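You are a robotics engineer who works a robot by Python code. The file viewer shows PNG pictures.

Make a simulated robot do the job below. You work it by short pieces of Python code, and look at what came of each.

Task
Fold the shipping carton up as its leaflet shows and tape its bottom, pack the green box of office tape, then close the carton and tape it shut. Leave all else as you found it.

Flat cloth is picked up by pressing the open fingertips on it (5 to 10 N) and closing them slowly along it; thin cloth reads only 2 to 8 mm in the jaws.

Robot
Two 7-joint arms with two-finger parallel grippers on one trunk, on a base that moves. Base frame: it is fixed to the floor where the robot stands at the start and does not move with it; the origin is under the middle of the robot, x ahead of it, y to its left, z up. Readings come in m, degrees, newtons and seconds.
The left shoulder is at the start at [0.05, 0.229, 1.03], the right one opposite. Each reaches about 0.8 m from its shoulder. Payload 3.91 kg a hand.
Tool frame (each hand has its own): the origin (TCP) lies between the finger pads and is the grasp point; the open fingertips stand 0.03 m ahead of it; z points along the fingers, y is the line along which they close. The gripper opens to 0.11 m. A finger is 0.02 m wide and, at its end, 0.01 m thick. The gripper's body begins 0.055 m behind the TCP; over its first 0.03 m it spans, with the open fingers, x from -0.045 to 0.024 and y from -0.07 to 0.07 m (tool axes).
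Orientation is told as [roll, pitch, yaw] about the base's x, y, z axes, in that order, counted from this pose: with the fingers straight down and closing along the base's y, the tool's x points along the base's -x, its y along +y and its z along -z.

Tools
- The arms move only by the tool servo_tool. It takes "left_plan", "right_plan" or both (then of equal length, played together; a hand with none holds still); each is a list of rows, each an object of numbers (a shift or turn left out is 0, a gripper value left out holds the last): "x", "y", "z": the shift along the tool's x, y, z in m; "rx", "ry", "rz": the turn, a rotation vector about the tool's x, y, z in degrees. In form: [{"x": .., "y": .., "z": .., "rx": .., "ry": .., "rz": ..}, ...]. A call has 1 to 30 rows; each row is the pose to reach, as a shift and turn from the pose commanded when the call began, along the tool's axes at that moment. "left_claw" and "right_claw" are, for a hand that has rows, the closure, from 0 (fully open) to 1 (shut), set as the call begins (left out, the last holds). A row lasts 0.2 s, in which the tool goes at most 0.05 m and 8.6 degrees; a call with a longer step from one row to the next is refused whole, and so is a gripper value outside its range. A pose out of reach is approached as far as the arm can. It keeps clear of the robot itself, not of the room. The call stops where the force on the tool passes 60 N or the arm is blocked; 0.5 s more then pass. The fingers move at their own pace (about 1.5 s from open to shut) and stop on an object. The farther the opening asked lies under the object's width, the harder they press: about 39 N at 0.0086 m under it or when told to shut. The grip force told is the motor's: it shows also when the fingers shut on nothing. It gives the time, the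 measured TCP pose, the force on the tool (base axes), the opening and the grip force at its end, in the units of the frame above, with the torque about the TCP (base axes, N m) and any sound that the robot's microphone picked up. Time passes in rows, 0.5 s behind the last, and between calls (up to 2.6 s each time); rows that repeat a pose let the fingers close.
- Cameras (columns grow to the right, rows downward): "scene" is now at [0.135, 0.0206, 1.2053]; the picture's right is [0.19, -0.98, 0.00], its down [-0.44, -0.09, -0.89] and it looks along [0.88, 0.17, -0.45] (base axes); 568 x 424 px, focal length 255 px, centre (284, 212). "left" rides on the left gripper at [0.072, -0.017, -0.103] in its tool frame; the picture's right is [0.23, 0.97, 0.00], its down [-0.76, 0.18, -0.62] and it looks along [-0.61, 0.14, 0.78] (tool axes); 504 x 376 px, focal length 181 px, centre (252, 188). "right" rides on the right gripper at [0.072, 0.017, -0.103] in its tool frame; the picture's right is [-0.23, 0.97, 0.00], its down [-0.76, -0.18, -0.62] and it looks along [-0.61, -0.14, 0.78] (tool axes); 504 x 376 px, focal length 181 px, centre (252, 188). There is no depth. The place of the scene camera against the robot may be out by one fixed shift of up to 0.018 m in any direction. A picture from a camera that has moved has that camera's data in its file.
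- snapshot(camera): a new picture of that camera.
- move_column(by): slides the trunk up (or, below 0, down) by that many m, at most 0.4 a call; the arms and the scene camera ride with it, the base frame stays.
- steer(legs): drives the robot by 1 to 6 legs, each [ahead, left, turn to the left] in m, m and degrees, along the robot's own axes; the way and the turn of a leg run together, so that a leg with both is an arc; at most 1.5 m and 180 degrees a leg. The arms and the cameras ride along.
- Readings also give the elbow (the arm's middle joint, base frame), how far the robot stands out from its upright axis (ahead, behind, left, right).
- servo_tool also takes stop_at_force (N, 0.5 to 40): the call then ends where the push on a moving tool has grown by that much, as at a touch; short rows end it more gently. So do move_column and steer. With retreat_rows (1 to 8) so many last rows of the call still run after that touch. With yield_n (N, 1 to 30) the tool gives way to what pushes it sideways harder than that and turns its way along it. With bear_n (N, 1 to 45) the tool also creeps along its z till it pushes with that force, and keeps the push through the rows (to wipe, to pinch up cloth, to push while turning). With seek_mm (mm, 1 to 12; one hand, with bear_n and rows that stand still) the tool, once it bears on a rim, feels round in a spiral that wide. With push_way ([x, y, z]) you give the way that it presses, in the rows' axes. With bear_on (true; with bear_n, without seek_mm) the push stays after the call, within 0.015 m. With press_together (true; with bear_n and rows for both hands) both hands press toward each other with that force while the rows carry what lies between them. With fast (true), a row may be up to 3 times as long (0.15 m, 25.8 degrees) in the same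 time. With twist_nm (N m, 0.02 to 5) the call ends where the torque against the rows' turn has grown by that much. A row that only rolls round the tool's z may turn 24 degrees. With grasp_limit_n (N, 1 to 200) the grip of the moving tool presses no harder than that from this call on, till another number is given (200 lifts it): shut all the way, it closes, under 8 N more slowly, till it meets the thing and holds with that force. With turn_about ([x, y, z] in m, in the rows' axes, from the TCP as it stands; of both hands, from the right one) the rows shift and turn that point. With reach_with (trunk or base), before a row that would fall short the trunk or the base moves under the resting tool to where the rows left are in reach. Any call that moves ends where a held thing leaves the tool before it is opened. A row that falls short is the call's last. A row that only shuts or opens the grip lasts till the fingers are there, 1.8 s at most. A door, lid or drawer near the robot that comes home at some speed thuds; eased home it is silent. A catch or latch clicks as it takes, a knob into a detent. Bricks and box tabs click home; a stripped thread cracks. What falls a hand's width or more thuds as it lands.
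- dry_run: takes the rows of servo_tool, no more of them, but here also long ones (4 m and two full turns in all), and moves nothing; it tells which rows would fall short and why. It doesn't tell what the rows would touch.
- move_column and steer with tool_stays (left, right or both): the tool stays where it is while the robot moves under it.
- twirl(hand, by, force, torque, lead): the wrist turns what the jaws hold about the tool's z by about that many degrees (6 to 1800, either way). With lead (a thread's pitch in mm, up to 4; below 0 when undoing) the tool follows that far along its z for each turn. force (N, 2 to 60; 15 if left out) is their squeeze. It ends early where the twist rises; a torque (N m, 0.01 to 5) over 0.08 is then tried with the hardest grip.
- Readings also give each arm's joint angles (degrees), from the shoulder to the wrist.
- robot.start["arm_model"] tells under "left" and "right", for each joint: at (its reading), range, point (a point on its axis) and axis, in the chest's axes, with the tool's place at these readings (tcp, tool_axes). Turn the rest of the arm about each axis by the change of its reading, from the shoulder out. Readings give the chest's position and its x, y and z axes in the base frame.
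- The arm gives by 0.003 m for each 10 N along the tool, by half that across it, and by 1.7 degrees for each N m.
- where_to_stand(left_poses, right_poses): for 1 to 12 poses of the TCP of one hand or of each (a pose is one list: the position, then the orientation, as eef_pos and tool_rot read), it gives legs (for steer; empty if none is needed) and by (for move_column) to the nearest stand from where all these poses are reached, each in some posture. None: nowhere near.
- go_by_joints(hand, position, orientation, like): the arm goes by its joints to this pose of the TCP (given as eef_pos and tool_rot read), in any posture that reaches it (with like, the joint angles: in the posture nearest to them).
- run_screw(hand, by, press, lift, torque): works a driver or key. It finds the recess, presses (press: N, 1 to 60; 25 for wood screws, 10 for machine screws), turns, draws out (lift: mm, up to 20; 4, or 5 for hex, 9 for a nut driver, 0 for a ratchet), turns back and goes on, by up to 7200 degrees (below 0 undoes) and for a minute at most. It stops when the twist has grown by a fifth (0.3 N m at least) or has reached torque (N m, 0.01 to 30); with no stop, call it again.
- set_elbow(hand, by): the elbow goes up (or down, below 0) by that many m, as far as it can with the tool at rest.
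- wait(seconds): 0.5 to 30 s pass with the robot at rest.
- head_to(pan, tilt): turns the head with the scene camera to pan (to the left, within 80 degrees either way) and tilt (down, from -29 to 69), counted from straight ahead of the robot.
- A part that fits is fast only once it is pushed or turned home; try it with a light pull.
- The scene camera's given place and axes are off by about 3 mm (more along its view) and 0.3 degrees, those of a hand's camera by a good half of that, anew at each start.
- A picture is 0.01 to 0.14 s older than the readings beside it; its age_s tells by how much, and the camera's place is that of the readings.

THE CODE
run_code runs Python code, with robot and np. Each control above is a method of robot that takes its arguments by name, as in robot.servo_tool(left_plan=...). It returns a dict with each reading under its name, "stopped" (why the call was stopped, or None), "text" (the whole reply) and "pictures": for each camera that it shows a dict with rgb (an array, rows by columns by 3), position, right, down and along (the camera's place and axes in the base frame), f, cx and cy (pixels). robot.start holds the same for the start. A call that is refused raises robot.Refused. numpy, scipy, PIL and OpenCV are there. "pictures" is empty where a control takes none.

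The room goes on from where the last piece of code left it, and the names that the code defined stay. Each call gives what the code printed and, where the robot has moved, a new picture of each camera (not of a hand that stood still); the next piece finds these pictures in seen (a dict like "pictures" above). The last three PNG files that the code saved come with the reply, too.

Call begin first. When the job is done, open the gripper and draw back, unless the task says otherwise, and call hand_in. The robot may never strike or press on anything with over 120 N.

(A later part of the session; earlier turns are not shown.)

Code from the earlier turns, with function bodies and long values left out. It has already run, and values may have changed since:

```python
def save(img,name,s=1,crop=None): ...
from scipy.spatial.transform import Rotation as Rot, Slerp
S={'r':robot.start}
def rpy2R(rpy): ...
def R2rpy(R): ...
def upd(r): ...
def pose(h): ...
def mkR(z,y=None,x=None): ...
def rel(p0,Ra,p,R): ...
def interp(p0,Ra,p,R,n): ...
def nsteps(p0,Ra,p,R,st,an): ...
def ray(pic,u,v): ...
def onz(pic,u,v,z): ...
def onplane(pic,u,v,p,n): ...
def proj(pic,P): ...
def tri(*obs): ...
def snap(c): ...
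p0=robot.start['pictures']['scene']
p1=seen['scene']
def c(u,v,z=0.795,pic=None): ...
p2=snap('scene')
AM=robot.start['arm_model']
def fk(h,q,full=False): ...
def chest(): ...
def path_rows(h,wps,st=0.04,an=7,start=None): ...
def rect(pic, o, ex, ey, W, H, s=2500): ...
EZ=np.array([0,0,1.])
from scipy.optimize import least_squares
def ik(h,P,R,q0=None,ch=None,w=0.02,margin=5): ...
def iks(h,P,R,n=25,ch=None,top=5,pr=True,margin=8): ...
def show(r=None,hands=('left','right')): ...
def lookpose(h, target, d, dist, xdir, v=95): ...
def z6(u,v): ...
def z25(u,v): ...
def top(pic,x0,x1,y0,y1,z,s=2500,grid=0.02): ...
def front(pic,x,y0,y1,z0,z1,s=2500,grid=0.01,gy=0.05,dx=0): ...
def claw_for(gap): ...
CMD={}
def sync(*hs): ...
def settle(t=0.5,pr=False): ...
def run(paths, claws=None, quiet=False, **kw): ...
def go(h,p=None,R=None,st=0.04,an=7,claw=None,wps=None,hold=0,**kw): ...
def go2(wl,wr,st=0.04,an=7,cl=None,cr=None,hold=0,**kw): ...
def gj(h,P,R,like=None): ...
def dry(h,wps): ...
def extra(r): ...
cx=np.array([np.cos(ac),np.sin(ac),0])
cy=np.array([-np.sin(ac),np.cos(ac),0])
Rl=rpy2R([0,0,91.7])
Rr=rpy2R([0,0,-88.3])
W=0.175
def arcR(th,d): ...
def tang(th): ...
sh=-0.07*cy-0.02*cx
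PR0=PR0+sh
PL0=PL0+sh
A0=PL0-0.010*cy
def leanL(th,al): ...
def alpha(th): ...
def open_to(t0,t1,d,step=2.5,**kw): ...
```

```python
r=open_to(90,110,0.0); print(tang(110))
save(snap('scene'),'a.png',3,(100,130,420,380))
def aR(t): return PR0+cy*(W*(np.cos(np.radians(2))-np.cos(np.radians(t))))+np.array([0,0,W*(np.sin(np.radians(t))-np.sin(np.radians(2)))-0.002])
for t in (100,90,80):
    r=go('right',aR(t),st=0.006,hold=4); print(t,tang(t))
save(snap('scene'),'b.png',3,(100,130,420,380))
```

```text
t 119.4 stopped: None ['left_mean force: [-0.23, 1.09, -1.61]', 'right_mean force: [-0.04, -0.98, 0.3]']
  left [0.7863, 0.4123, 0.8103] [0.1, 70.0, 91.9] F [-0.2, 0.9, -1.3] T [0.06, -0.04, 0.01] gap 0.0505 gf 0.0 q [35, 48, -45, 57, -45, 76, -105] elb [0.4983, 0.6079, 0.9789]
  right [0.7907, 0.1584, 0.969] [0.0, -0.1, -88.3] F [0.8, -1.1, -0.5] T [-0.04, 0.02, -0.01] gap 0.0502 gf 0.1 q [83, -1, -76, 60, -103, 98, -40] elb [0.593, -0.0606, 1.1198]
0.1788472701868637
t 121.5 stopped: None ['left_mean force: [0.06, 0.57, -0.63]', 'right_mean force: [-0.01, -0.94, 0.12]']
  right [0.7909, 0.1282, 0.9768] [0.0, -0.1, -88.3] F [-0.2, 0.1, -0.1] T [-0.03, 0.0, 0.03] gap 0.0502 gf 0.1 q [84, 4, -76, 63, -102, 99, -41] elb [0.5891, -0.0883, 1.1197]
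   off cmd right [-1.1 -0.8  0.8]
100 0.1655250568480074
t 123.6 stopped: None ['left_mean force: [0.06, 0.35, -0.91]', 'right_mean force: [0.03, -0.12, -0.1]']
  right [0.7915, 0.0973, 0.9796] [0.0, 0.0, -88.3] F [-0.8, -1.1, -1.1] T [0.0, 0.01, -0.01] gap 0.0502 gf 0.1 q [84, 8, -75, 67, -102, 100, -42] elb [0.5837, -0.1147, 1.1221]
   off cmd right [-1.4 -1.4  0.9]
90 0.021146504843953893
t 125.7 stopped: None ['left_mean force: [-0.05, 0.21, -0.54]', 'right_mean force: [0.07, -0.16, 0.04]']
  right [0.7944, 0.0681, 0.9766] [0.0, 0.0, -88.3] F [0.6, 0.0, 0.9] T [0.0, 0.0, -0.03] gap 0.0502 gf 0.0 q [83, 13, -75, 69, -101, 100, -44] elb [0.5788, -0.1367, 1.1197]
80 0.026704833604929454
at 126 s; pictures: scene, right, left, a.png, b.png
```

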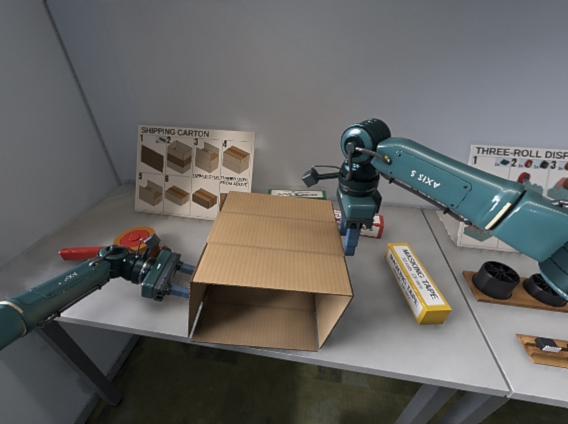

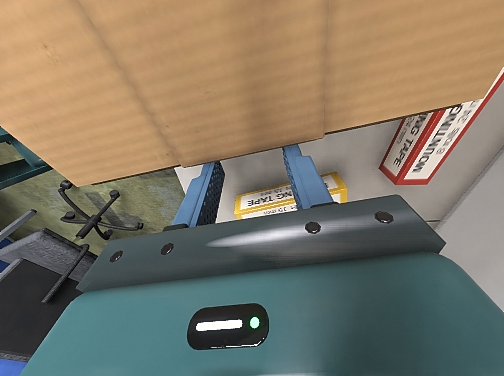

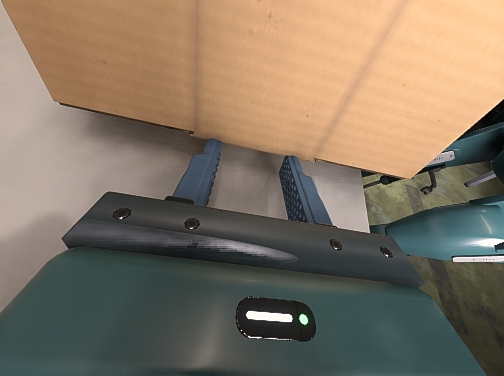

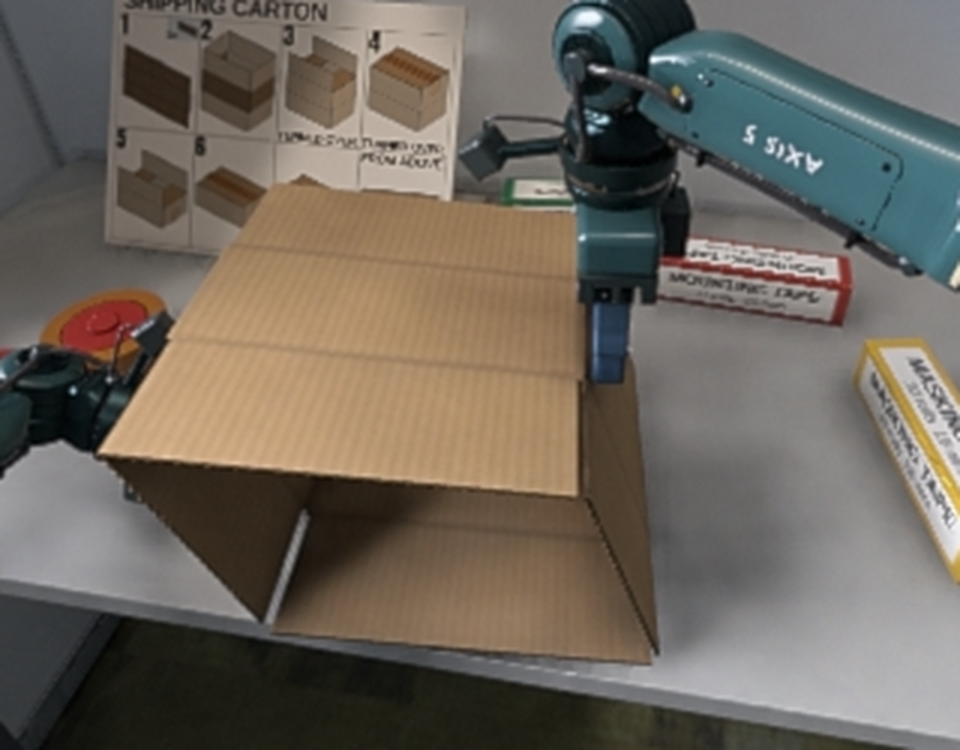

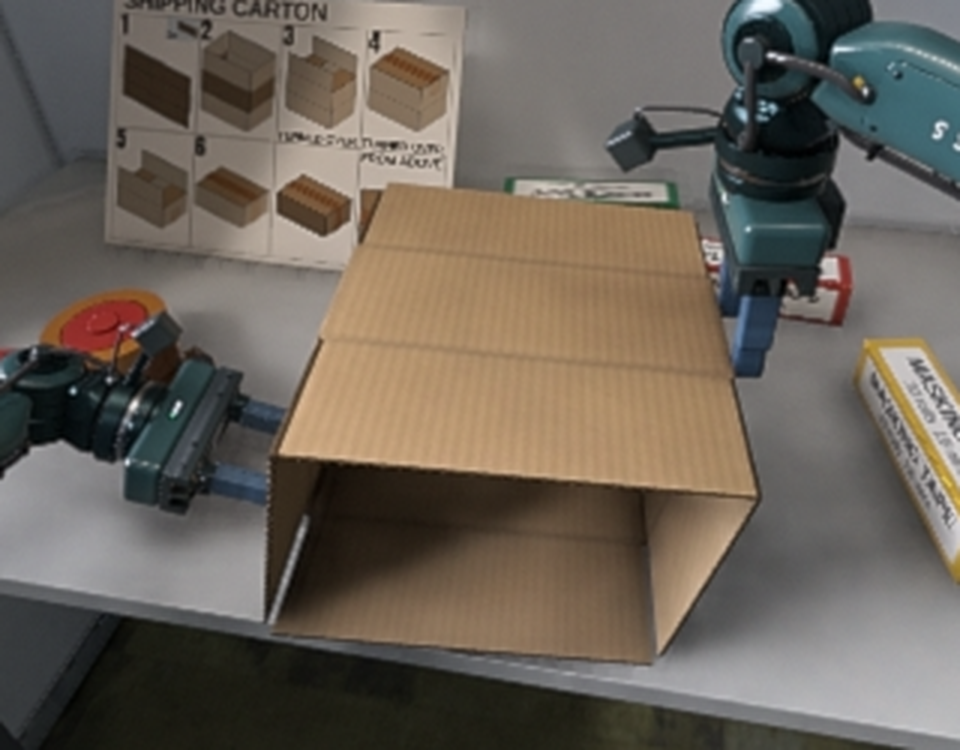

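```python
for t in (72,64):
    r=go('right',aR(t),st=0.006,hold=4); print(t,tang(t))
    save(snap('right'),'a%d.png'%t,1.5)
```

```text
t 127.6 stopped: None ['left_mean force: [-0.23, 0.28, -0.51]', 'right_mean force: [0.1, -0.33, 0.03]']
  right [0.7945, 0.0423, 0.97] [0.0, 0.0, -88.3] F [-0.1, 0.1, 0.0] T [-0.01, -0.02, 0.0] gap 0.0502 gf 0.0 q [82, 16, -75, 71, -101, 99, -46] elb [0.5721, -0.1561, 1.1163]
   off cmd right [-0.  -2.3 -0.1]
72 0.05377075037490771
t 129.5 stopped: None ['left_mean force: [-0.31, 0.26, -0.44]', 'right_mean force: [-0.46, -0.11, -0.27]']
  right [0.7955, 0.0213, 0.9616] [0.0, 0.0, -88.3] F [-0.3, -0.2, -0.3] T [0.0, -0.02, -0.01] gap 0.0502 gf 0.0 q [81, 19, -76, 72, -102, 98, -48] elb [0.5648, -0.1697, 1.1126]
64 0.03586076746472601
at 130 s; pictures: scene, right, a72.png, a64.png
```

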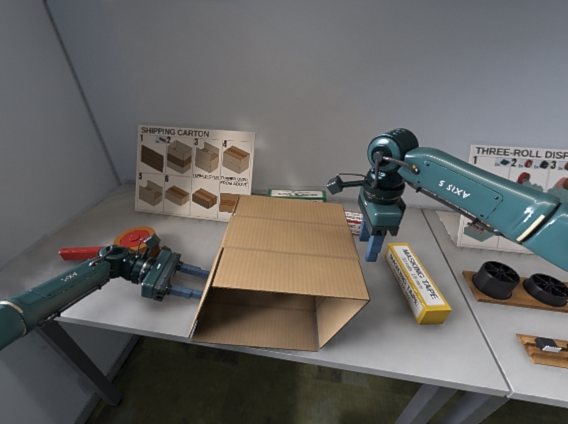

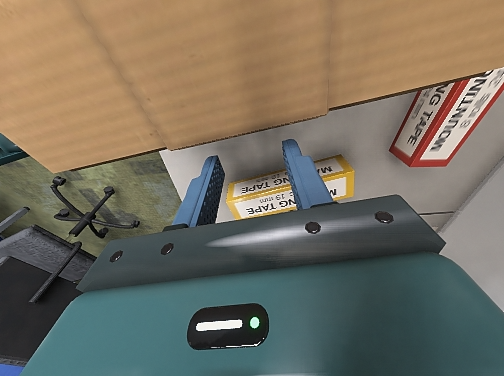

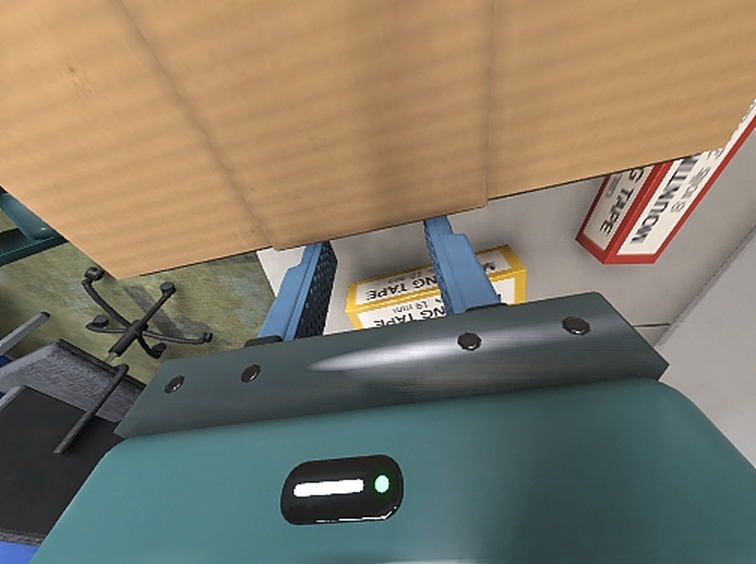

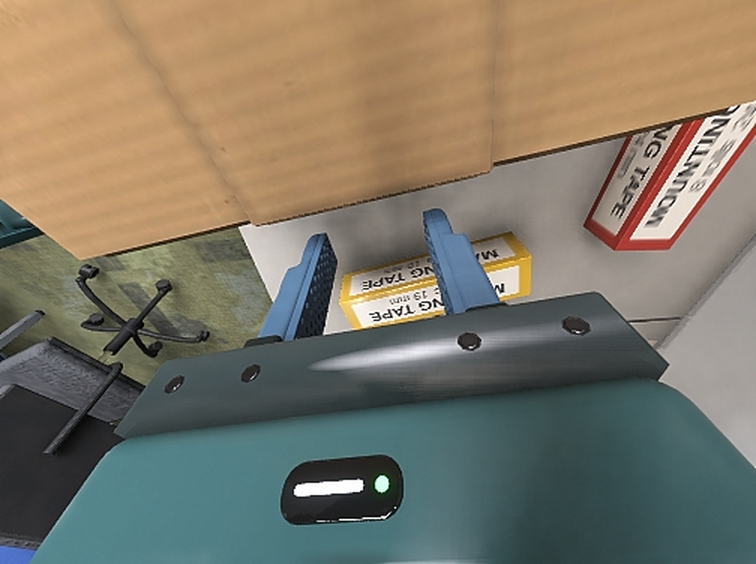

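```python
obs=[(p2,[0.8639,0.5117,0.8358],(173,269.8)),(p2,[0.7072,0.3718,0.7873],(208.7,338)),(p2,[0.7133,0.1961,0.793],(282.3,339.7)),(p2,[0.714,-0.0635,0.793],(390.5,343.5)),(p2,[0.8025,0.2009,0.7933],(282.8,306.3)),(p2,[0.9099,0.6233,0.839],(143,257.5)),
(p1,[0.7072,0.3718,0.7873],(228,231.5)),(p1,[0.714,-0.0635,0.793],(356.5,252)),(p0,[0.7072,0.3718,0.7873],(200.5,241.5))]
def res(s): return np.concatenate([proj(dict(pic,position=pic['position']+s),P)-uv for pic,P,uv in obs])
o=least_squares(res,[0,0,0]); print(o.x,np.round(res(o.x),1)); SH=o.x
def scene():
    p=snap('scene'); p=dict(p); p['position']=np.array(p['position'])+SH; return p
r=go('right',wps=[(aR(t),Rr) for t in np.arange(68,110.1,3)],st=0.01)
r=open_to(110,120,0.0); print(tang(120))
s1=scene(); save(front(s1,0.645,0.0,0.55,0.74,1.0,2000,0.02,0.02,dx=0.03),'a.png')
```

```text
[-0.0023 -0.012  -0.0015] [ 0.5  2.2  0.  -0.1 -0.8 -1.6  1.5  0.2 -1.  -1.  -0.   0.4 -0.3 -0.7
 -0.   0.3 -0.1  0.6]
t 133.1 stopped: None []
  right [0.7905, 0.1584, 0.9697] [0.0, -0.1, -88.3] F [-0.1, -0.6, 0.1] T [-0.03, 0.01, -0.01] gap 0.0502 gf 0.1 q [84, -1, -77, 59, -102, 98, -40] elb [0.5923, -0.0628, 1.1216]
   off cmd right [-0.6 -0.1  1.6]
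t 134.5 stopped: None ['left_mean force: [-0.23, 1.2, -1.27]', 'right_mean force: [0.17, -0.89, 0.45]']
  left [0.7856, 0.4191, 0.812] [0.2, 72.3, 91.9] F [-0.2, 1.9, -1.1] T [0.04, -0.01, -0.03] gap 0.0505 gf 0.1 q [35, 48, -44, 55, -43, 78, -106] elb [0.5005, 0.6092, 0.976]
  right [0.7916, 0.1849, 0.9552] [0.0, -0.1, -88.3] F [1.2, -0.4, 0.2] T [0.0, 0.01, 0.03] gap 0.0502 gf 0.0 q [83, -6, -78, 54, -103, 96, -40] elb [0.5902, -0.0379, 1.1148]
   off cmd left [-1.1 -1.5 -0.7]
   off cmd right [ 1.3 -1.2 -0. ]
0.17496341775104807
at 135 s; pictures: scene, right, left, a.png
```

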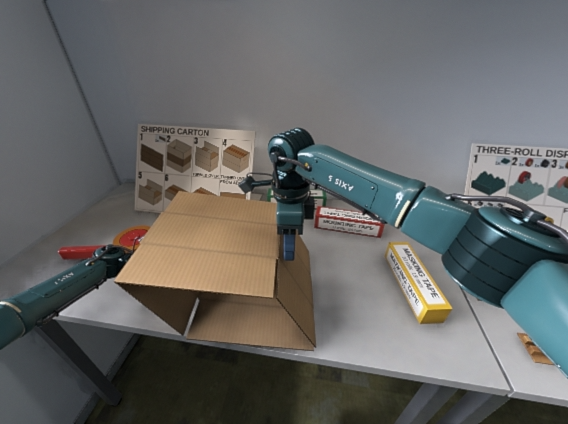

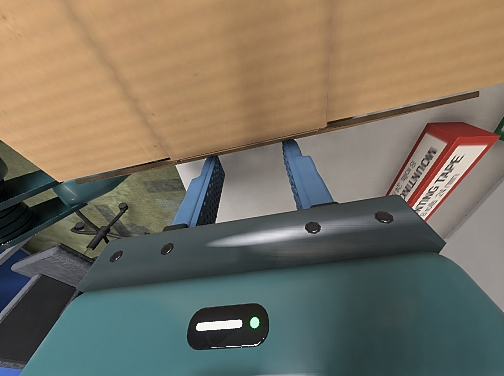

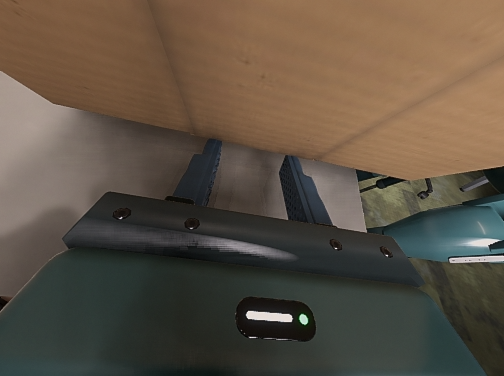

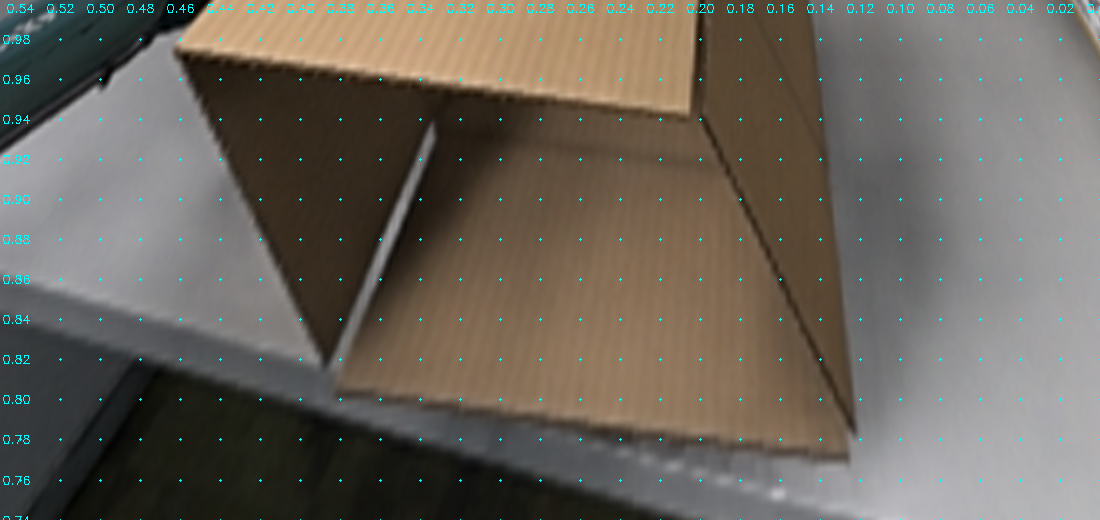

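```python
r=open_to(120,92,0.0)
r=go2([(leanL(90,58)[0]+0.004*cy,leanL(90,58)[1]),(leanL(90,58)[0]+0.03*cy+[0,0,0.02],leanL(90,58)[1])],[(aR(85),Rr),(aR(72),Rr)],st=0.005,hold=3)
s1=scene(); save(front(s1,0.645,0.0,0.55,0.74,1.0,2000,0.02,0.02,dx=0.03),'a.png')
```

```text
t 137.4 stopped: None ['left_mean force: [-0.17, 0.12, -0.41]', 'right_mean force: [0.03, -0.34, 0.04]']
  left [0.7867, 0.4029, 0.8039] [0.3, 59.4, 91.9] F [-0.8, 0.3, -0.4] T [0.03, -0.01, -0.03] gap 0.0505 gf 0.1 q [37, 51, -49, 66, -53, 69, -97] elb [0.4969, 0.6136, 0.9943]
  right [0.7934, 0.1046, 0.9799] [0.0, 0.0, -88.3] F [0.2, -0.3, -0.5] T [-0.07, -0.01, 0.01] gap 0.0502 gf 0.0 q [84, 8, -76, 66, -101, 100, -42] elb [0.5863, -0.1087, 1.1238]
   off cmd left [-0.5 -1.8  0.2]
t 140.7 stopped: None ['left_mean force: [-0.04, -0.02, 0.01]', 'right_mean force: [-0.16, -0.06, -0.14]']
  left [0.7869, 0.4321, 0.8248] [0.2, 57.9, 91.7] F [0.0, 0.5, -0.1] T [-0.02, 0.01, -0.02] gap 0.0505 gf 0.1 q [38, 55, -49, 67, -53, 72, -96] elb [0.4953, 0.629, 1.0069]
  right [0.7933, 0.0448, 0.9705] [0.0, 0.0, -88.3] F [-0.4, -0.2, -0.4] T [0.0, 0.02, -0.03] gap 0.0502 gf 0.0 q [83, 16, -76, 71, -100, 99, -46] elb [0.5717, -0.156, 1.1181]
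   off cmd left [ 0.6 -2.1  0.7]
at 141 s; pictures: scene, right, left, a.png
```

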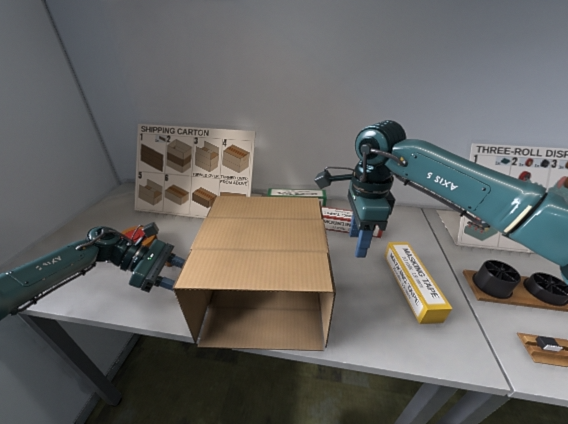

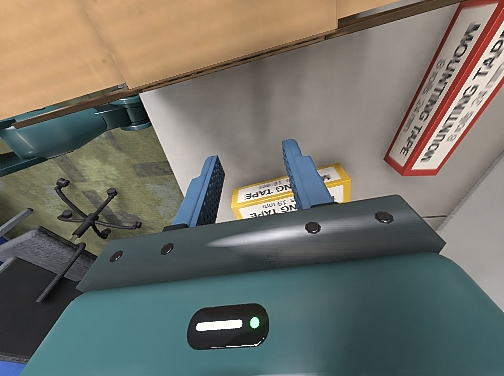

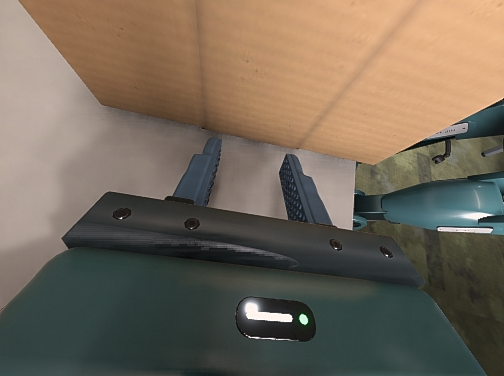

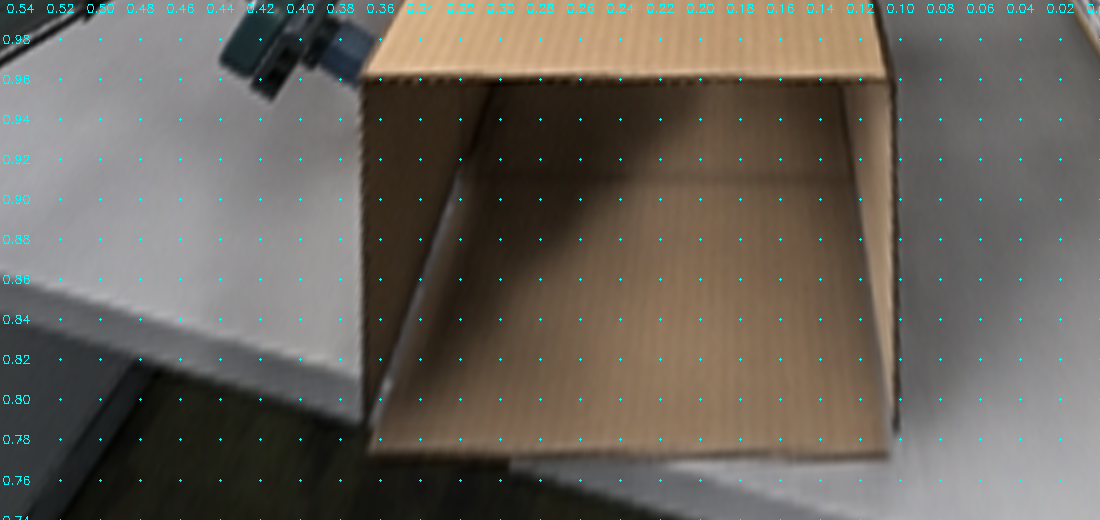

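```python
r=go2([([0.76,0.50,0.92],rpy2R([0,35,100])),([0.68,0.52,1.05],rpy2R([0,10,150]))],[([0.78,0.0,1.05],Rr),([0.68,-0.05,1.08],rpy2R([0,10,-150]))])
def chest_at(x,y,hd,z):
    a=np.radians(hd); return np.array([x,y,z]),Rot.from_rotvec([0,0,a]).as_matrix()
for bx,cz in ((0.12,1.1),(0.16,1.15),(0.2,1.2)):
    ch=chest_at(bx,0.22,1.7,cz); print('stand',bx,cz)
    for nm,P,pit in(('grasp',[0.685,0.367,0.87],85),('end',[0.72,0.367,1.07],-5)):
        R=rpy2R([0,pit,181.7]); q,e,a_=ik('left',P,R,[30,50,-60,100,-100,40,40],ch); print(' ',nm,np.round(q),round(e,4),round(a_,1))
```

```text
t 143.8 stopped: None []
  left [0.6786, 0.5172, 1.0513] [-0.3, 10.0, 150.0] F [0.5, -0.8, -0.5] T [0.0, 0.02, -0.01] gap 0.0505 gf 0.1 q [61, 84, -43, 118, -86, 98, 10] elb [0.4205, 0.704, 1.1452]
  right [0.6797, -0.0502, 1.0806] [0.3, 10.3, -150.2] F [0.2, 0.1, 0.7] T [-0.01, 0.0, -0.01] gap 0.0502 gf 0.1 q [96, 48, -76, 110, -85, 97, 25] elb [0.4723, -0.2903, 1.1807]
   off cmd left [-1.4 -2.8  1.3]
stand 0.12 1.1
  grasp [   3.  -18.    2.  103. -159.   19.  -38.] 0.0106 7.7
  end [104.   4. -85.  29. -86. 110.  26.] 0.0 0.0
stand 0.16 1.15
  grasp [  -6.  -18.   -0.  104. -159.   12.  -39.] 0.0063 4.5
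  end [ 94.  18. -75.  59. -92. 110.  42.] 0.0 0.0
stand 0.2 1.2
  grasp [ -14.  -18.   -2.  102. -159.    4.  -39.] 0.0013 1.0
  end [ 84.  24. -69.  77. -96. 110.  51.] 0.0 0.0
at 144 s; pictures: scene, right, left
```

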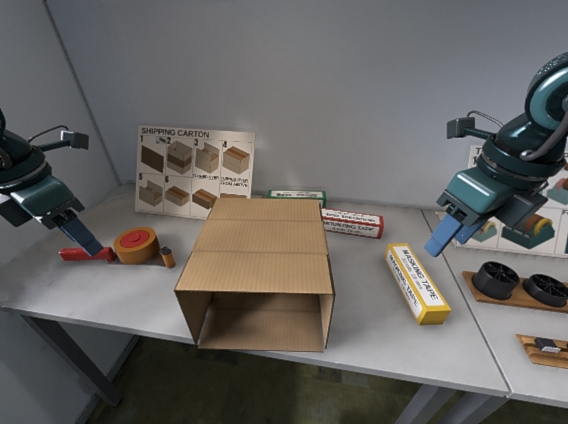

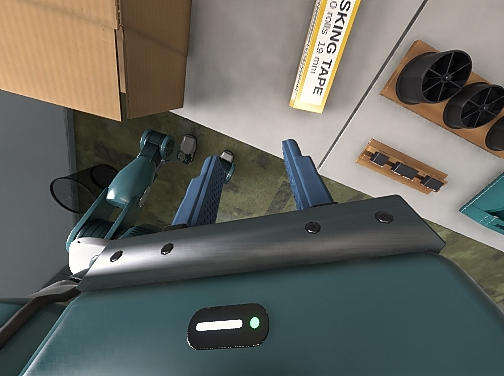

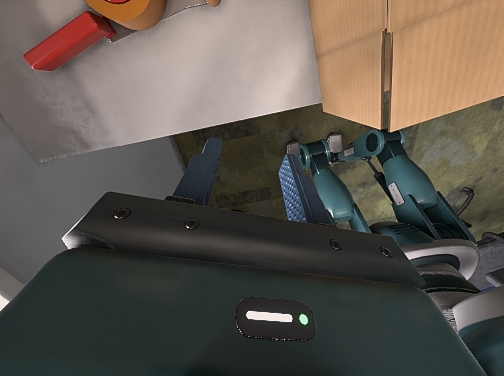

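```python
def _rod(a,t):
    K=np.array([[0,-a[2],a[1]],[a[2],0,-a[0]],[-a[1],a[0],0]]); return np.eye(3)+np.sin(t)*K+(1-np.cos(t))*K@K
_M={h:(np.array([np.array(a)/np.linalg.norm(a) for a in AM[h]['axis']]),np.array(AM[h]['point']),np.array(AM[h]['at']),np.array(AM[h]['tcp']),np.array(AM[h]['tool_axes']).T,np.array(AM[h]['range'])) for h in AM}
def fk(h,q,full=False):
    ax,pt,at,tcp,ta,rg=_M[h]; Rr=np.eye(3); t=np.zeros(3); pts=np.zeros((7,3)); axs=np.zeros((7,3))
    for i in range(7):
        pts[i]=Rr@pt[i]+t; axs[i]=Rr@ax[i]; Ri=_rod(ax[i],np.radians(q[i]-at[i])); t=Rr@(pt[i]-Ri@pt[i])+t; Rr=Rr@Ri
    return (Rr@tcp+t,Rr@ta,pts,axs) if full else (Rr@tcp+t,Rr@ta)
def _rv(R):
    v=np.array([R[2,1]-R[1,2],R[0,2]-R[2,0],R[1,0]-R[0,1]])/2; s=np.linalg.norm(v); c=(np.trace(R)-1)/2
    return v*(np.arctan2(s,c)/s) if s>1e-9 else v
def ik(h,P,R,q0=None,ch=None,margin=3,its=40,ns=1.0):
    c0,Rc=ch or chest(); Pl=Rc.T@(np.array(P)-c0); Rl=Rc.T@R
    rg=_M[h][5]; q=np.array(S['r'][h+'_joint angles'] if q0 is None else q0,float)
    lo,hi=rg[:,0]+margin,rg[:,1]-margin; mid=rg.mean(1); half=(rg[:,1]-rg[:,0])/2; q=np.clip(q,lo,hi)
    for it in range(its):
        p,r_,pts,axs=fk(h,q,True)
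        e=np.r_[Pl-p,0.2*_rv(Rl@r_.T)]; J=np.vstack([np.cross(axs,p-pts).T,0.2*axs.T]); free=np.ones(7,bool)
        g=-((q-mid)/half)**3*6*ns*(it<its-6)
        for k in range(4):
            Jf=J*free; Ji=Jf.T@np.linalg.inv(Jf@Jf.T+1e-5*np.eye(6)); dq=np.degrees(Ji@e)+((np.eye(7)-Ji@Jf)@(g*free))*free
            bad=free&(((q<=lo+1e-6)&(dq<0))|((q>=hi-1e-6)&(dq>0)))
            if not bad.any(): break
            free&=~bad
        m=np.abs(dq).max()
        if m>12: dq*=12/m
        q=np.clip(q+dq,lo,hi)
    p,r_=fk(h,q)
    return q,np.linalg.norm(Pl-p),np.degrees(np.linalg.norm(_rv(Rl@r_.T)))
def marg(h,q): rg=_M[h][5]; return np.min(np.minimum(q-rg[:,0],rg[:,1]-q))
def follow(h,poses,q0,ch=None,pr=True,every=1):
    q=np.array(q0,float); out=[]; c0,Rc=ch or chest()
    for i,(P,R) in enumerate(poses):
        q,e,a=ik(h,P,R,q,(c0,Rc),its=40 if i==0 else 14); pts=c0+fk(h,q,True)[2]@Rc.T
        out.append((q,e,a,pts[3],pts[5]))
        if pr and (i%every==0 or i==len(poses)-1): print('  ',np.round(q).astype(int),'m%d'%marg(h,q),'e%.0f a%.0f'%(e*1000,a),'elb',np.round(pts[3],2),'wr',np.round(pts[5],2))
    return out
for bx,cz,yaw,q0 in ((0.16,1.05,181.7,[80,40,-70,80,-95,100,40]),(0.16,1.15,1.7,[80,40,-70,80,85,-100,40]),(0.16,1.15,181.7,[80,40,-70,80,85,-100,-140])):
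    ch=chest_at(bx,0.235,1.7,cz); print('stand',bx,cz,yaw)
    ps=[]
    for t in np.linspace(1,0,7):
        pit=80-90*t; ps.append((np.array([0.685+0.0*t,0.367,0.87+0.19*np.sin(t*np.pi/2)]),rpy2R([0,pit if yaw>90 else -pit,yaw])))
    follow('left',ps,q0,ch)
```

```text
stand 0.16 1.05 181.7
   [115  15 -99  55 -62 110  42] m5 e0 a0 elb [0.48 0.54 1.18] wr [0.72 0.37 1.25]
   [118  23 -98  73 -70  97  50] m18 e0 a0 elb [0.46 0.58 1.18] wr [0.67 0.37 1.24]
   [118  30 -99  90 -83  85  60] m29 e0 a0 elb [0.45 0.61 1.18] wr [0.62 0.36 1.21]
   [ 115   35 -101  105 -102   77   73] m38 e0 a0 elb [0.44 0.63 1.16] wr [0.58 0.36 1.16]
   [ 108   37 -103  117 -129   75   88] m27 e0 a0 elb [0.44 0.65 1.12] wr [0.54 0.36 1.09]
   [  95   38 -106  122 -160   79  100] m4 e0 a0 elb [0.45 0.65 1.07] wr [0.51 0.36 1.  ]
   [ 114   10 -144  118 -161   85  143] m3 e11 a6 elb [0.49 0.51 1.16] wr [0.5  0.34 0.92]
stand 0.16 1.15 1.7
   [  98   20  -84   66  101 -107   49] m7 e0 a0 elb [0.5  0.56 1.19] wr [0.72 0.37 1.25]
   [ 98  27 -85  83  92 -96  56] m18 e0 a0 elb [0.48 0.6  1.19] wr [0.67 0.37 1.24]
   [ 97  33 -87  97  78 -87  65] m28 e0 a0 elb [0.47 0.62 1.18] wr [0.62 0.37 1.21]
   [ 92  36 -90 109  58 -80  75] m34 e0 a0 elb [0.46 0.64 1.16] wr [0.58 0.36 1.16]
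   [ 82  38 -93 116  31 -78  86] m27 e0 a0 elb [0.45 0.65 1.11] wr [0.54 0.36 1.09]
   [ 67  38 -93 115   0 -77  92] m28 e0 a0 elb [0.43 0.65 1.05] wr [0.51 0.36 1.  ]
   [ 50  36 -90 106 -32 -74 100] m37 e0 a0 elb [0.4  0.64 0.98] wr [0.5  0.36 0.9 ]
stand 0.16 1.15 181.7
   [  97   20  -83   66  100 -108 -131] m6 e0 a0 elb [0.5  0.56 1.19] wr [0.72 0.37 1.25]
   [  97   27  -84   83   91  -97 -124] m17 e0 a0 elb [0.48 0.6  1.19] wr [0.67 0.37 1.24]
   [  96   33  -87   97   78  -87 -115] m27 e0 a0 elb [0.47 0.62 1.18] wr [0.62 0.37 1.21]
   [  93   36  -92  109   59  -79 -104] m34 e0 a0 elb [0.46 0.64 1.16] wr [0.58 0.36 1.16]
   [ 85  38 -97 116  32 -77 -92] m27 e0 a0 elb [0.45 0.65 1.13] wr [0.54 0.36 1.09]
   [  72   38 -100  115    1  -77  -83] m28 e0 a0 elb [0.44 0.65 1.07] wr [0.51 0.36 1.  ]
   [ 57  35 -99 106 -29 -77 -74] m37 e0 a0 elb [0.42 0.63 1.  ] wr [0.5  0.36 0.9 ]
at 144 s; pictures: none, as the robot has not moved
```

```python
def drive_to(x,y,hd,**kw):
    x0,y0,h0=S['r']['robot x, y, heading']; a=np.radians(h0); dh=hd-h0
    d=np.array([x-x0,y-y0]); 
    loc=np.array([np.cos(a)*d[0]+np.sin(a)*d[1],-np.sin(a)*d[0]+np.cos(a)*d[1]])
    b=np.radians(dh)
    if abs(b)>1e-3:
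        Mx=np.array([[np.sin(b),np.cos(b)-1],[1-np.cos(b),np.sin(b)]])/b; loc=np.linalg.solve(Mx,loc)
    r=upd(robot.steer(legs=[[float(loc[0]),float(loc[1]),float(dh)]],**kw)); settle(); sync()
    print('base',S['r']['robot x, y, heading'],S['r']['chest position'],r['stopped'],extra(r)); return r
def column(by,**kw):
    r=upd(robot.move_column(by=float(by),**kw)); settle(); sync(); print('chest',S['r']['chest position'],r['stopped'],extra(r)); return r
drive_to(0.13,0.22,1.7)
r=upd(robot.head_to(pan=0,tilt=32))
Rg=rpy2R([0,60,181.7])
for h,y in(('left',0.45),('right',0.02)):
    P=[0.58,y,1.0]; q,e,a_=ik(h,P,Rg,[72,38,-100,115,10,-77,-83]); print(q,e,a_)
    gj(h,P,Rg,q)
```

```text
base [0.1287, 0.2206, 1.8] [0.1306, 0.2214, 1.1539] None []
[ 70.5921  64.3864 -83.8367 139.5465  16.611  -76.456  -96.7513] 1.2719202621569003e-16 7.807669019980042e-15
t 152.0 stopped: None []
  left [0.58, 0.4496, 1.0002] [0.1, 60.0, -178.3] F [0.9, 0.6, -0.1] T [0.02, -0.02, 0.04] gap 0.0505 gf 0.0 q [70, 64, -84, 139, 17, -76, -97] elb [0.3091, 0.7316, 1.1034]
[  58.4002   63.3307  -71.2013  141.       15.7778  -79.1585 -101.7226] 0.004477186334152086 0.347992380459288
t 156.7 stopped: None []
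  right [0.5789, 0.0198, 1.0006] [-0.2, 60.2, -178.5] F [0.1, -0.8, 0.2] T [0.02, 0.02, -0.03] gap 0.0502 gf 0.1 q [58, 64, -72, 142, 15, -79, -101] elb [0.3272, -0.2686, 1.0778]
at 157 s; pictures: scene, right, left
```

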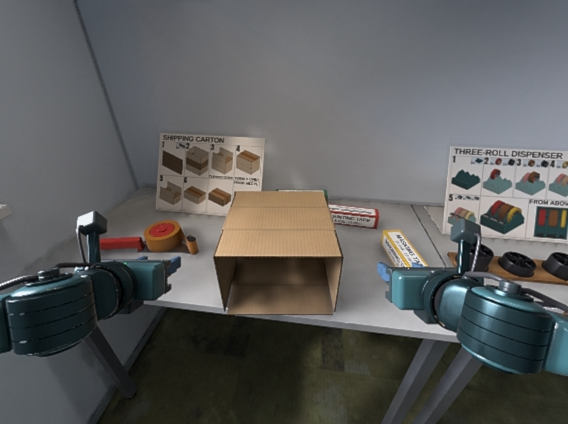

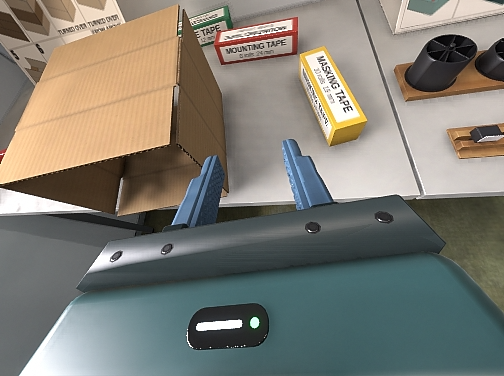

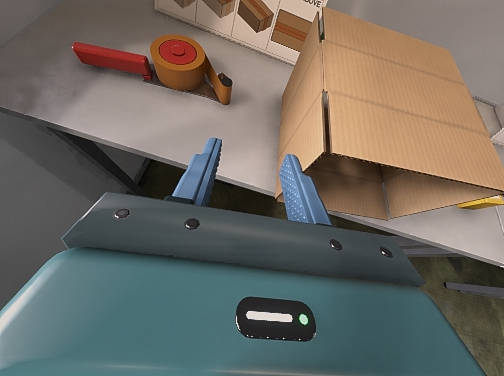

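```python
sL,sR=seen['left'],seen['right']; sS=dict(seen['scene']); sS['position']=np.array(sS['position'])+SH
print('TL',tri((sL,326,152),(sR,1,186),(sS,214.5,256)))
print('TR',tri((sL,503,191),(sR,178,145),(sS,342,256)))
print('BL',tri((sR,116,215),(sS,226.5,313)))
print('BR',tri((sL,387,218),(sR,227,200),(sS,333,314)))
print('hingeL',tri((sL,326,92),(sS,224,228)), 'hingeR',tri((sR,176,86),(sS,335,228.5)))
Rg=rpy2R([0,82,181.7])
r=go2([([0.59,0.366,0.885],Rg)],[([0.597,0.102,0.885],Rg)],st=0.025,hold=2,cl=claw_for(0.04),cr=claw_for(0.04))
```

```text
TL (array([0.6504, 0.3672, 0.9594]), [array([ 0.4, -0.2]), array([-2.6, -2.7]), array([-0.1,  2.2])])
TR (array([0.6593, 0.1065, 0.958 ]), [array([1.9, 0.6]), array([-0.4, -4.1]), array([-0.8,  2.2])])
BL (array([0.6449, 0.3613, 0.7877]), [array([-0.5, -0.6]), array([0.2, 0.7])])
BR (array([0.6516, 0.1084, 0.782 ]), [array([0.7, 3.1]), array([-0.4, -4.6]), array([-0.8,  1.4])])
hingeL (array([0.7427, 0.3678, 0.9649]), [array([ 1.2, -3. ]), array([-0. ,  1.5])]) hingeR (array([0.7404, 0.1092, 0.9695]), [array([-1.4, -3.8]), array([-0.1,  1.8])])
t 158.5 stopped: None ['left_mean force: [-0.02, 0.02, -0.19]', 'right_mean force: [0.5, 0.06, -0.39]']
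  left [0.5904, 0.3655, 0.885] [0.6, 82.1, -177.5] F [-0.2, -0.2, 0.7] T [0.0, -0.01, 0.01] gap 0.0404 gf 0.2 q [49, 41, -97, 118, -38, -83, -78] elb [0.3512, 0.6449, 0.9901]
  right [0.598, 0.1026, 0.8839] [-0.4, 82.1, -178.6] F [-0.2, -0.6, -0.5] T [0.02, -0.04, -0.03] gap 0.0404 gf 0.0 q [40, 41, -86, 118, -41, -78, -83] elb [0.3505, -0.1895, 0.9666]
   off cmd right [ 1.   0.6 -1.1]
at 159 s; pictures: scene, right, left
```

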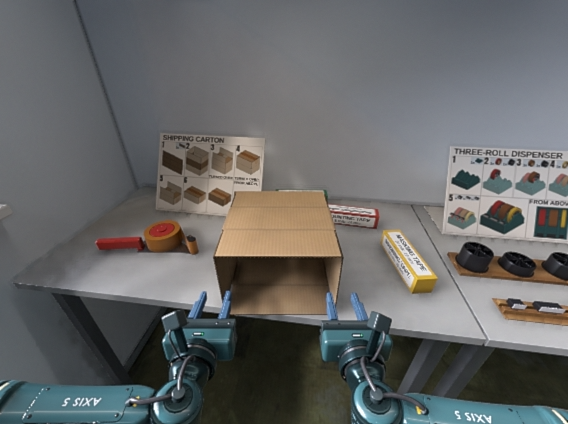

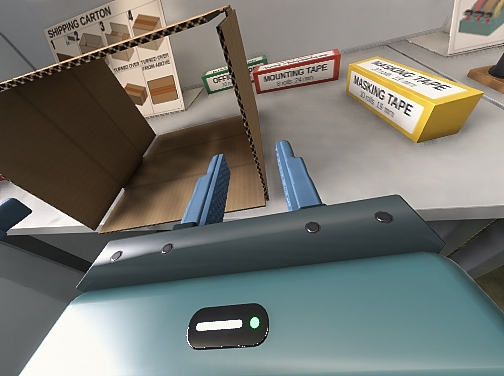

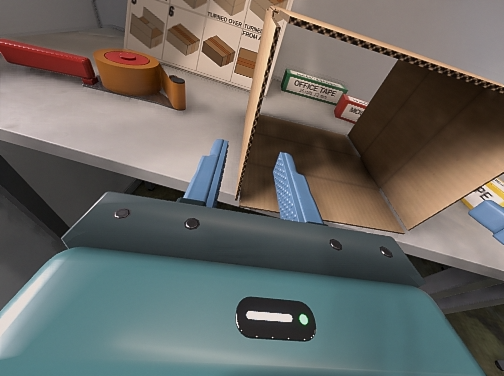

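```python
tL,tR=seen['left'],seen['right']
print(tri((tL,274,12),(sL,326,154)),tri((tR,222,15),(sR,180,146)))
for uv in((274,12),(254,120),(239,203)): print(onplane(tL,*uv,[0.651,0.367,0],cx))
for uv in((222,15),(246,120),(266,203)): print(onplane(tR,*uv,[0.651,0.367,0],cx))
```

```text
(array([0.64  , 0.3743, 0.9683]), [array([ 1.3, -0.6]), array([-0.8,  0.1])]) (array([0.6462, 0.1002, 0.9652]), [array([2.9, 1.2]), array([-1.7, -0.1])])
[0.6508 0.3746 0.9677]
[0.6509 0.3704 0.899 ]
[0.6511 0.3628 0.7821]
[0.6588 0.1033 0.9657]
[0.6588 0.1057 0.897 ]
[0.6587 0.1084 0.7767]
at 159 s; pictures: none, as the robot has not moved
```

```python
GL=np.array([0.683,0.3695,0.872]); GR=np.array([0.691,0.107,0.872])
r=go2([(GL-0.06*cx+[0,0,0.008],Rg),(GL,Rg)],[(GR-0.06*cx+[0,0,0.008],Rg),(GR,Rg)],st=0.012,hold=2)
r=go2([(GL,Rg)],[(GR,Rg)],hold=6,cl=1,cr=1)
```

```text
t 160.8 stopped: None ['left_mean force: [0.66, -0.01, 0.07]', 'right_mean force: [0.21, 0.67, -0.16]']
  left [0.6827, 0.3697, 0.8729] [0.8, 82.0, -177.3] F [0.2, 0.1, 0.2] T [0.01, -0.01, 0.0] gap 0.0404 gf 0.0 q [53, 36, -92, 101, -32, -70, -75] elb [0.3802, 0.6236, 0.9945]
  right [0.6886, 0.106, 0.8727] [-0.7, 82.1, -178.9] F [-0.3, -0.4, -0.2] T [-0.04, 0.01, 0.0] gap 0.0404 gf 0.0 q [45, 36, -82, 101, -36, -66, -81] elb [0.3796, -0.1652, 0.9707]
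   off cmd right [-2.4 -1.   0.7]
t 163.0 stopped: None ['left_mean force: [-0.05, 0.04, 0.19]', 'right_mean force: [0.13, -0.58, 0.14]']
  left [0.6824, 0.3713, 0.8721] [0.9, 82.0, -177.2] F [-0.3, 0.0, 0.2] T [0.0, 0.0, 0.05] gap 0.0027 gf 38.8 q [53, 36, -92, 101, -33, -70, -75] elb [0.3762, 0.6212, 0.9968]
  right [0.6889, 0.1058, 0.8726] [0.2, 82.0, -178.2] F [0.0, -0.6, 0.7] T [-0.04, -0.03, 0.01] gap 0.0031 gf 39.1 q [45, 35, -82, 101, -36, -66, -81] elb [0.3813, -0.1643, 0.9729]
   off cmd left [-0.6  1.8  0.1]
   off cmd right [-2.1 -1.2  0.6]
at 163 s; pictures: scene, right, left
```

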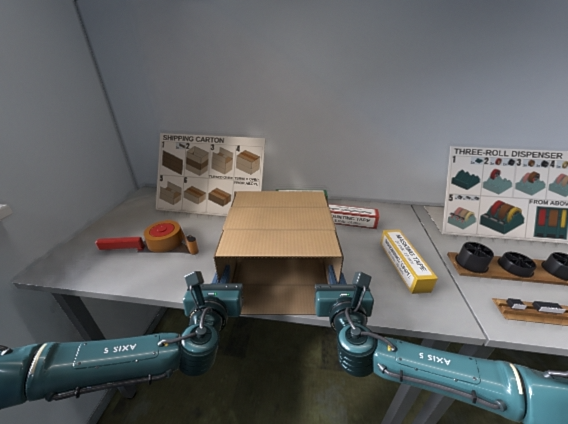

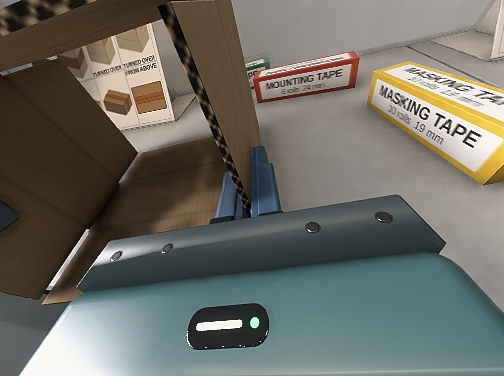

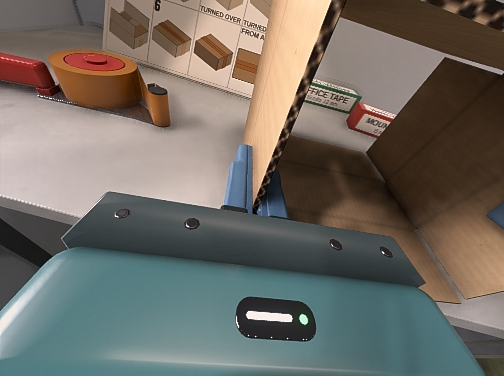

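```python
def gunpose(C,d,lam,a=20,flip=False):
    # C roller centre, d travel dir, lam lean toward travel; a = grasp angle off the handle axis
    l=np.radians(lam); u=-(np.cos(l)*EZ+np.sin(l)*d); v=-(np.cos(l)*d-np.sin(l)*EZ); w=np.cross(u,v); a=np.radians(a)
    z=np.cos(a)*u-np.sin(a)*w; x=np.sin(a)*u+np.cos(a)*w
    if flip: x=-x
    return np.array(C)-0.245*u+0.029*v,mkR(z,x=x)
def tape_path(B,d,top,l0=-20,l1=55):
    Lh=0.132; r=0.012; B=np.array([B[0],B[1],top])
    return [(B-d*(Lh+r)-0.055*EZ,l0),(B-d*(Lh+r),l0),(B-d*Lh+r*EZ,10),(B+r*EZ,25),(B+d*Lh+r*EZ,40),(B+d*(Lh+r),l1),(B+d*(Lh+r)-0.055*EZ,l1),(B+d*(Lh+r)-0.055*EZ,20)]
import time; t0=time.time(); resu=[]
for h,gs in (('left',(90,120,150,180)),('right',(-90,-120,-150,180))):
  sg=1 if h=='left' else -1
  for g in gs:
    d=np.array([np.cos(np.radians(g)),np.sin(np.radians(g)),0])
    for bx in (0.42,0.5):
      for by in (-0.05,0.05,0.15):
        for a in (0,25):
          best=None
          for q0 in([90,30,-90,80,-90,90,0],[90,30,-90,80,90,-90,0]):
            ps=[gunpose(C,d,l,a) for C,l in tape_path([bx,by*sg],d,0.97)]
            o=follow(h,ps,q0,chest_at(0,0,0,1.27),pr=False)
            sc=min(marg(h,t[0]) for t in o)-1000*max(t[1] for t in o)-max(t[2] for t in o)
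            if best is None or sc>best[0]: best=(sc,h,g,bx,by,a,q0[4])
          resu.append(best)
resu.sort(key=lambda t:-t[0]); print(time.time()-t0)
for t in resu[:25]: print(t)
```

```text
8.996733665466309
(np.float64(7.501615363851133), 'left', 90, 0.42, 0.15, 25, 90)
(np.float64(6.942655475788784), 'left', 90, 0.5, 0.15, 25, 90)
(np.float64(4.666760250132213), 'right', -90, 0.42, 0.15, 0, -90)
(np.float64(3.1894769941914975), 'left', 90, 0.42, 0.15, 0, 90)
(np.float64(-17.76892999858852), 'right', -90, 0.42, 0.15, 25, -90)
(np.float64(-25.477526899000818), 'left', 120, 0.42, 0.15, 25, -90)
(np.float64(-25.578339847303084), 'left', 90, 0.5, 0.15, 0, 90)
(np.float64(-28.18123464587224), 'left', 120, 0.42, 0.15, 0, 90)
(np.float64(-28.947335657028873), 'right', -120, 0.42, 0.15, 0, 90)
(np.float64(-29.61189553866103), 'right', -90, 0.5, 0.15, 0, -90)
(np.float64(-47.54768291259736), 'right', -90, 0.5, 0.15, 25, -90)
(np.float64(-57.39271769792124), 'right', -120, 0.42, 0.15, 25, -90)
(np.float64(-60.678960383852676), 'left', 120, 0.5, 0.15, 25, -90)
(np.float64(-65.09526706512658), 'right', -90, 0.42, 0.05, 0, 90)
(np.float64(-65.18065898028618), 'left', 90, 0.42, 0.05, 0, -90)
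(np.float64(-77.07893767842414), 'right', -90, 0.42, 0.05, 25, 90)
(np.float64(-83.27372481737416), 'right', -150, 0.42, 0.15, 25, 90)
(np.float64(-85.35062861289613), 'right', -120, 0.42, 0.05, 25, 90)
(np.float64(-93.34226129309647), 'left', 120, 0.42, 0.05, 0, 90)
(np.float64(-94.85226734810912), 'left', 150, 0.42, 0.15, 0, -90)
(np.float64(-98.4250103959698), 'left', 90, 0.42, 0.05, 25, 90)
(np.float64(-101.7777767131351), 'right', -120, 0.42, 0.05, 0, -90)
(np.float64(-105.01022289070012), 'left', 90, 0.5, 0.05, 0, 90)
(np.float64(-108.41369530054547), 'right', -90, 0.5, 0.05, 25, -90)
(np.float64(-108.63416217263367), 'right', 180, 0.42, 0.05, 0, 90)
at 163 s; pictures: none, as the robot has not moved
```

```python
def rotpose(G,R,beta,clear=0.02):
    b=np.radians(beta); Rb=Rot.from_rotvec(cy*b).as_matrix()
    p=G.copy(); p[2]=0.78+0.247*np.sin(b)+0.092*np.cos(b)+clear; p+=cx*0.02*np.sin(b)
    return p,Rb@R
bs=[0,10,20,30,45]
r=go2([rotpose(GL,Rg,b) for b in bs],[rotpose(GR,Rg,b) for b in bs],st=0.012,an=4,hold=2)
```

```text
t 166.9 stopped: None ['left_mean force: [0.01, 2.58, -0.43]', 'right_mean force: [0.39, -2.55, -0.43]']
  left [0.6972, 0.3699, 1.0415] [-0.6, 36.9, -178.3] F [-0.5, 2.9, -0.4] T [0.09, 0.08, 0.08] gap 0.0027 gf 38.9 q [83, 34, -74, 100, 53, -86, -118] elb [0.4332, 0.6177, 1.1254]
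  right [0.7045, 0.108, 1.0394] [0.4, 36.9, -178.5] F [0.3, -2.3, 0.0] T [-0.03, 0.04, -0.09] gap 0.0031 gf 39.8 q [75, 32, -64, 100, 47, -92, -122] elb [0.4557, -0.1464, 1.0933]
   off cmd left [ 0.1 -0.   1.8]
at 167 s; pictures: scene, right, left
```

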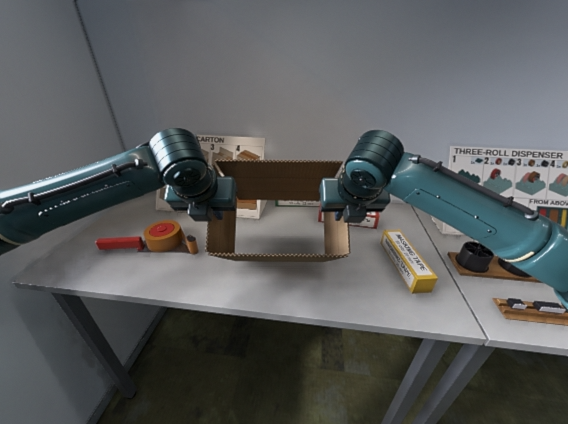

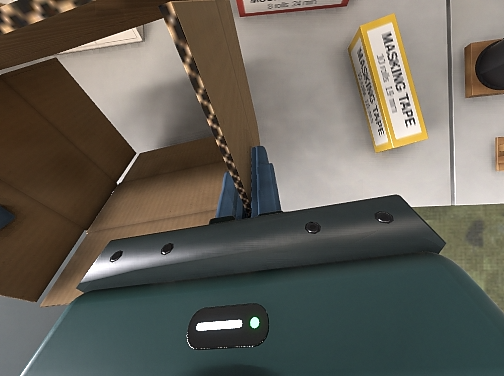

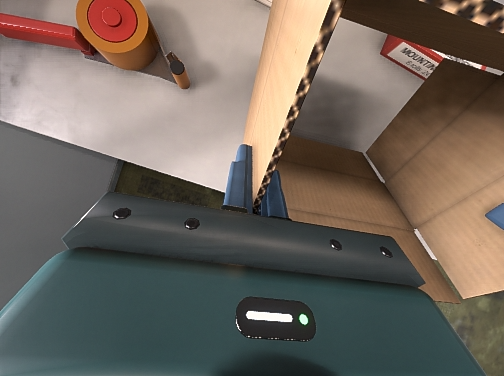

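```python
GL=GL+0.001*cy; GR=GR-0.001*cy
r=upd(robot.move_column(by=0.08,tool_stays='both')); show(r)
bs=[45,60,70,80,90]
r=go2([rotpose(GL,Rg,b) for b in bs],[rotpose(GR,Rg,b) for b in bs],st=0.012,an=4,hold=2)
```

```text
t 168.7 stopped: None []
  left [0.6971, 0.371, 1.0392] [-0.4, 36.9, -178.5] F [-0.1, 3.3, -1.0] T [0.1, 0.06, 0.1] gap 0.0027 gf 38.8 q [76, 35, -80, 100, 46, -79, -114] elb [0.4271, 0.6213, 1.1719]
  right [0.7058, 0.1078, 1.0376] [0.4, 37.1, -178.5] F [0.3, -2.7, 0.8] T [-0.07, 0.04, -0.09] gap 0.0031 gf 39.0 q [68, 33, -70, 100, 41, -84, -118] elb [0.444, -0.1501, 1.1371]
t 172.3 stopped: None ['left_mean force: [-0.15, -0.09, -1.19]', 'right_mean force: [-0.01, 0.05, -0.93]']
  left [0.7037, 0.3706, 1.0466] [0.1, -8.2, -178.4] F [0.2, 1.2, 0.3] T [-0.02, 0.02, 0.0] gap 0.0027 gf 38.4 q [83, 16, -74, 54, 82, -104, -143] elb [0.4763, 0.525, 1.2013]
  right [0.7103, 0.1071, 1.0464] [-0.1, -8.2, -178.2] F [1.0, 0.0, -1.7] T [0.02, 0.06, -0.04] gap 0.0031 gf 39.0 q [79, 14, -65, 54, 73, -108, -144] elb [0.4894, -0.0539, 1.1839]
at 172 s; pictures: scene, right, left
```

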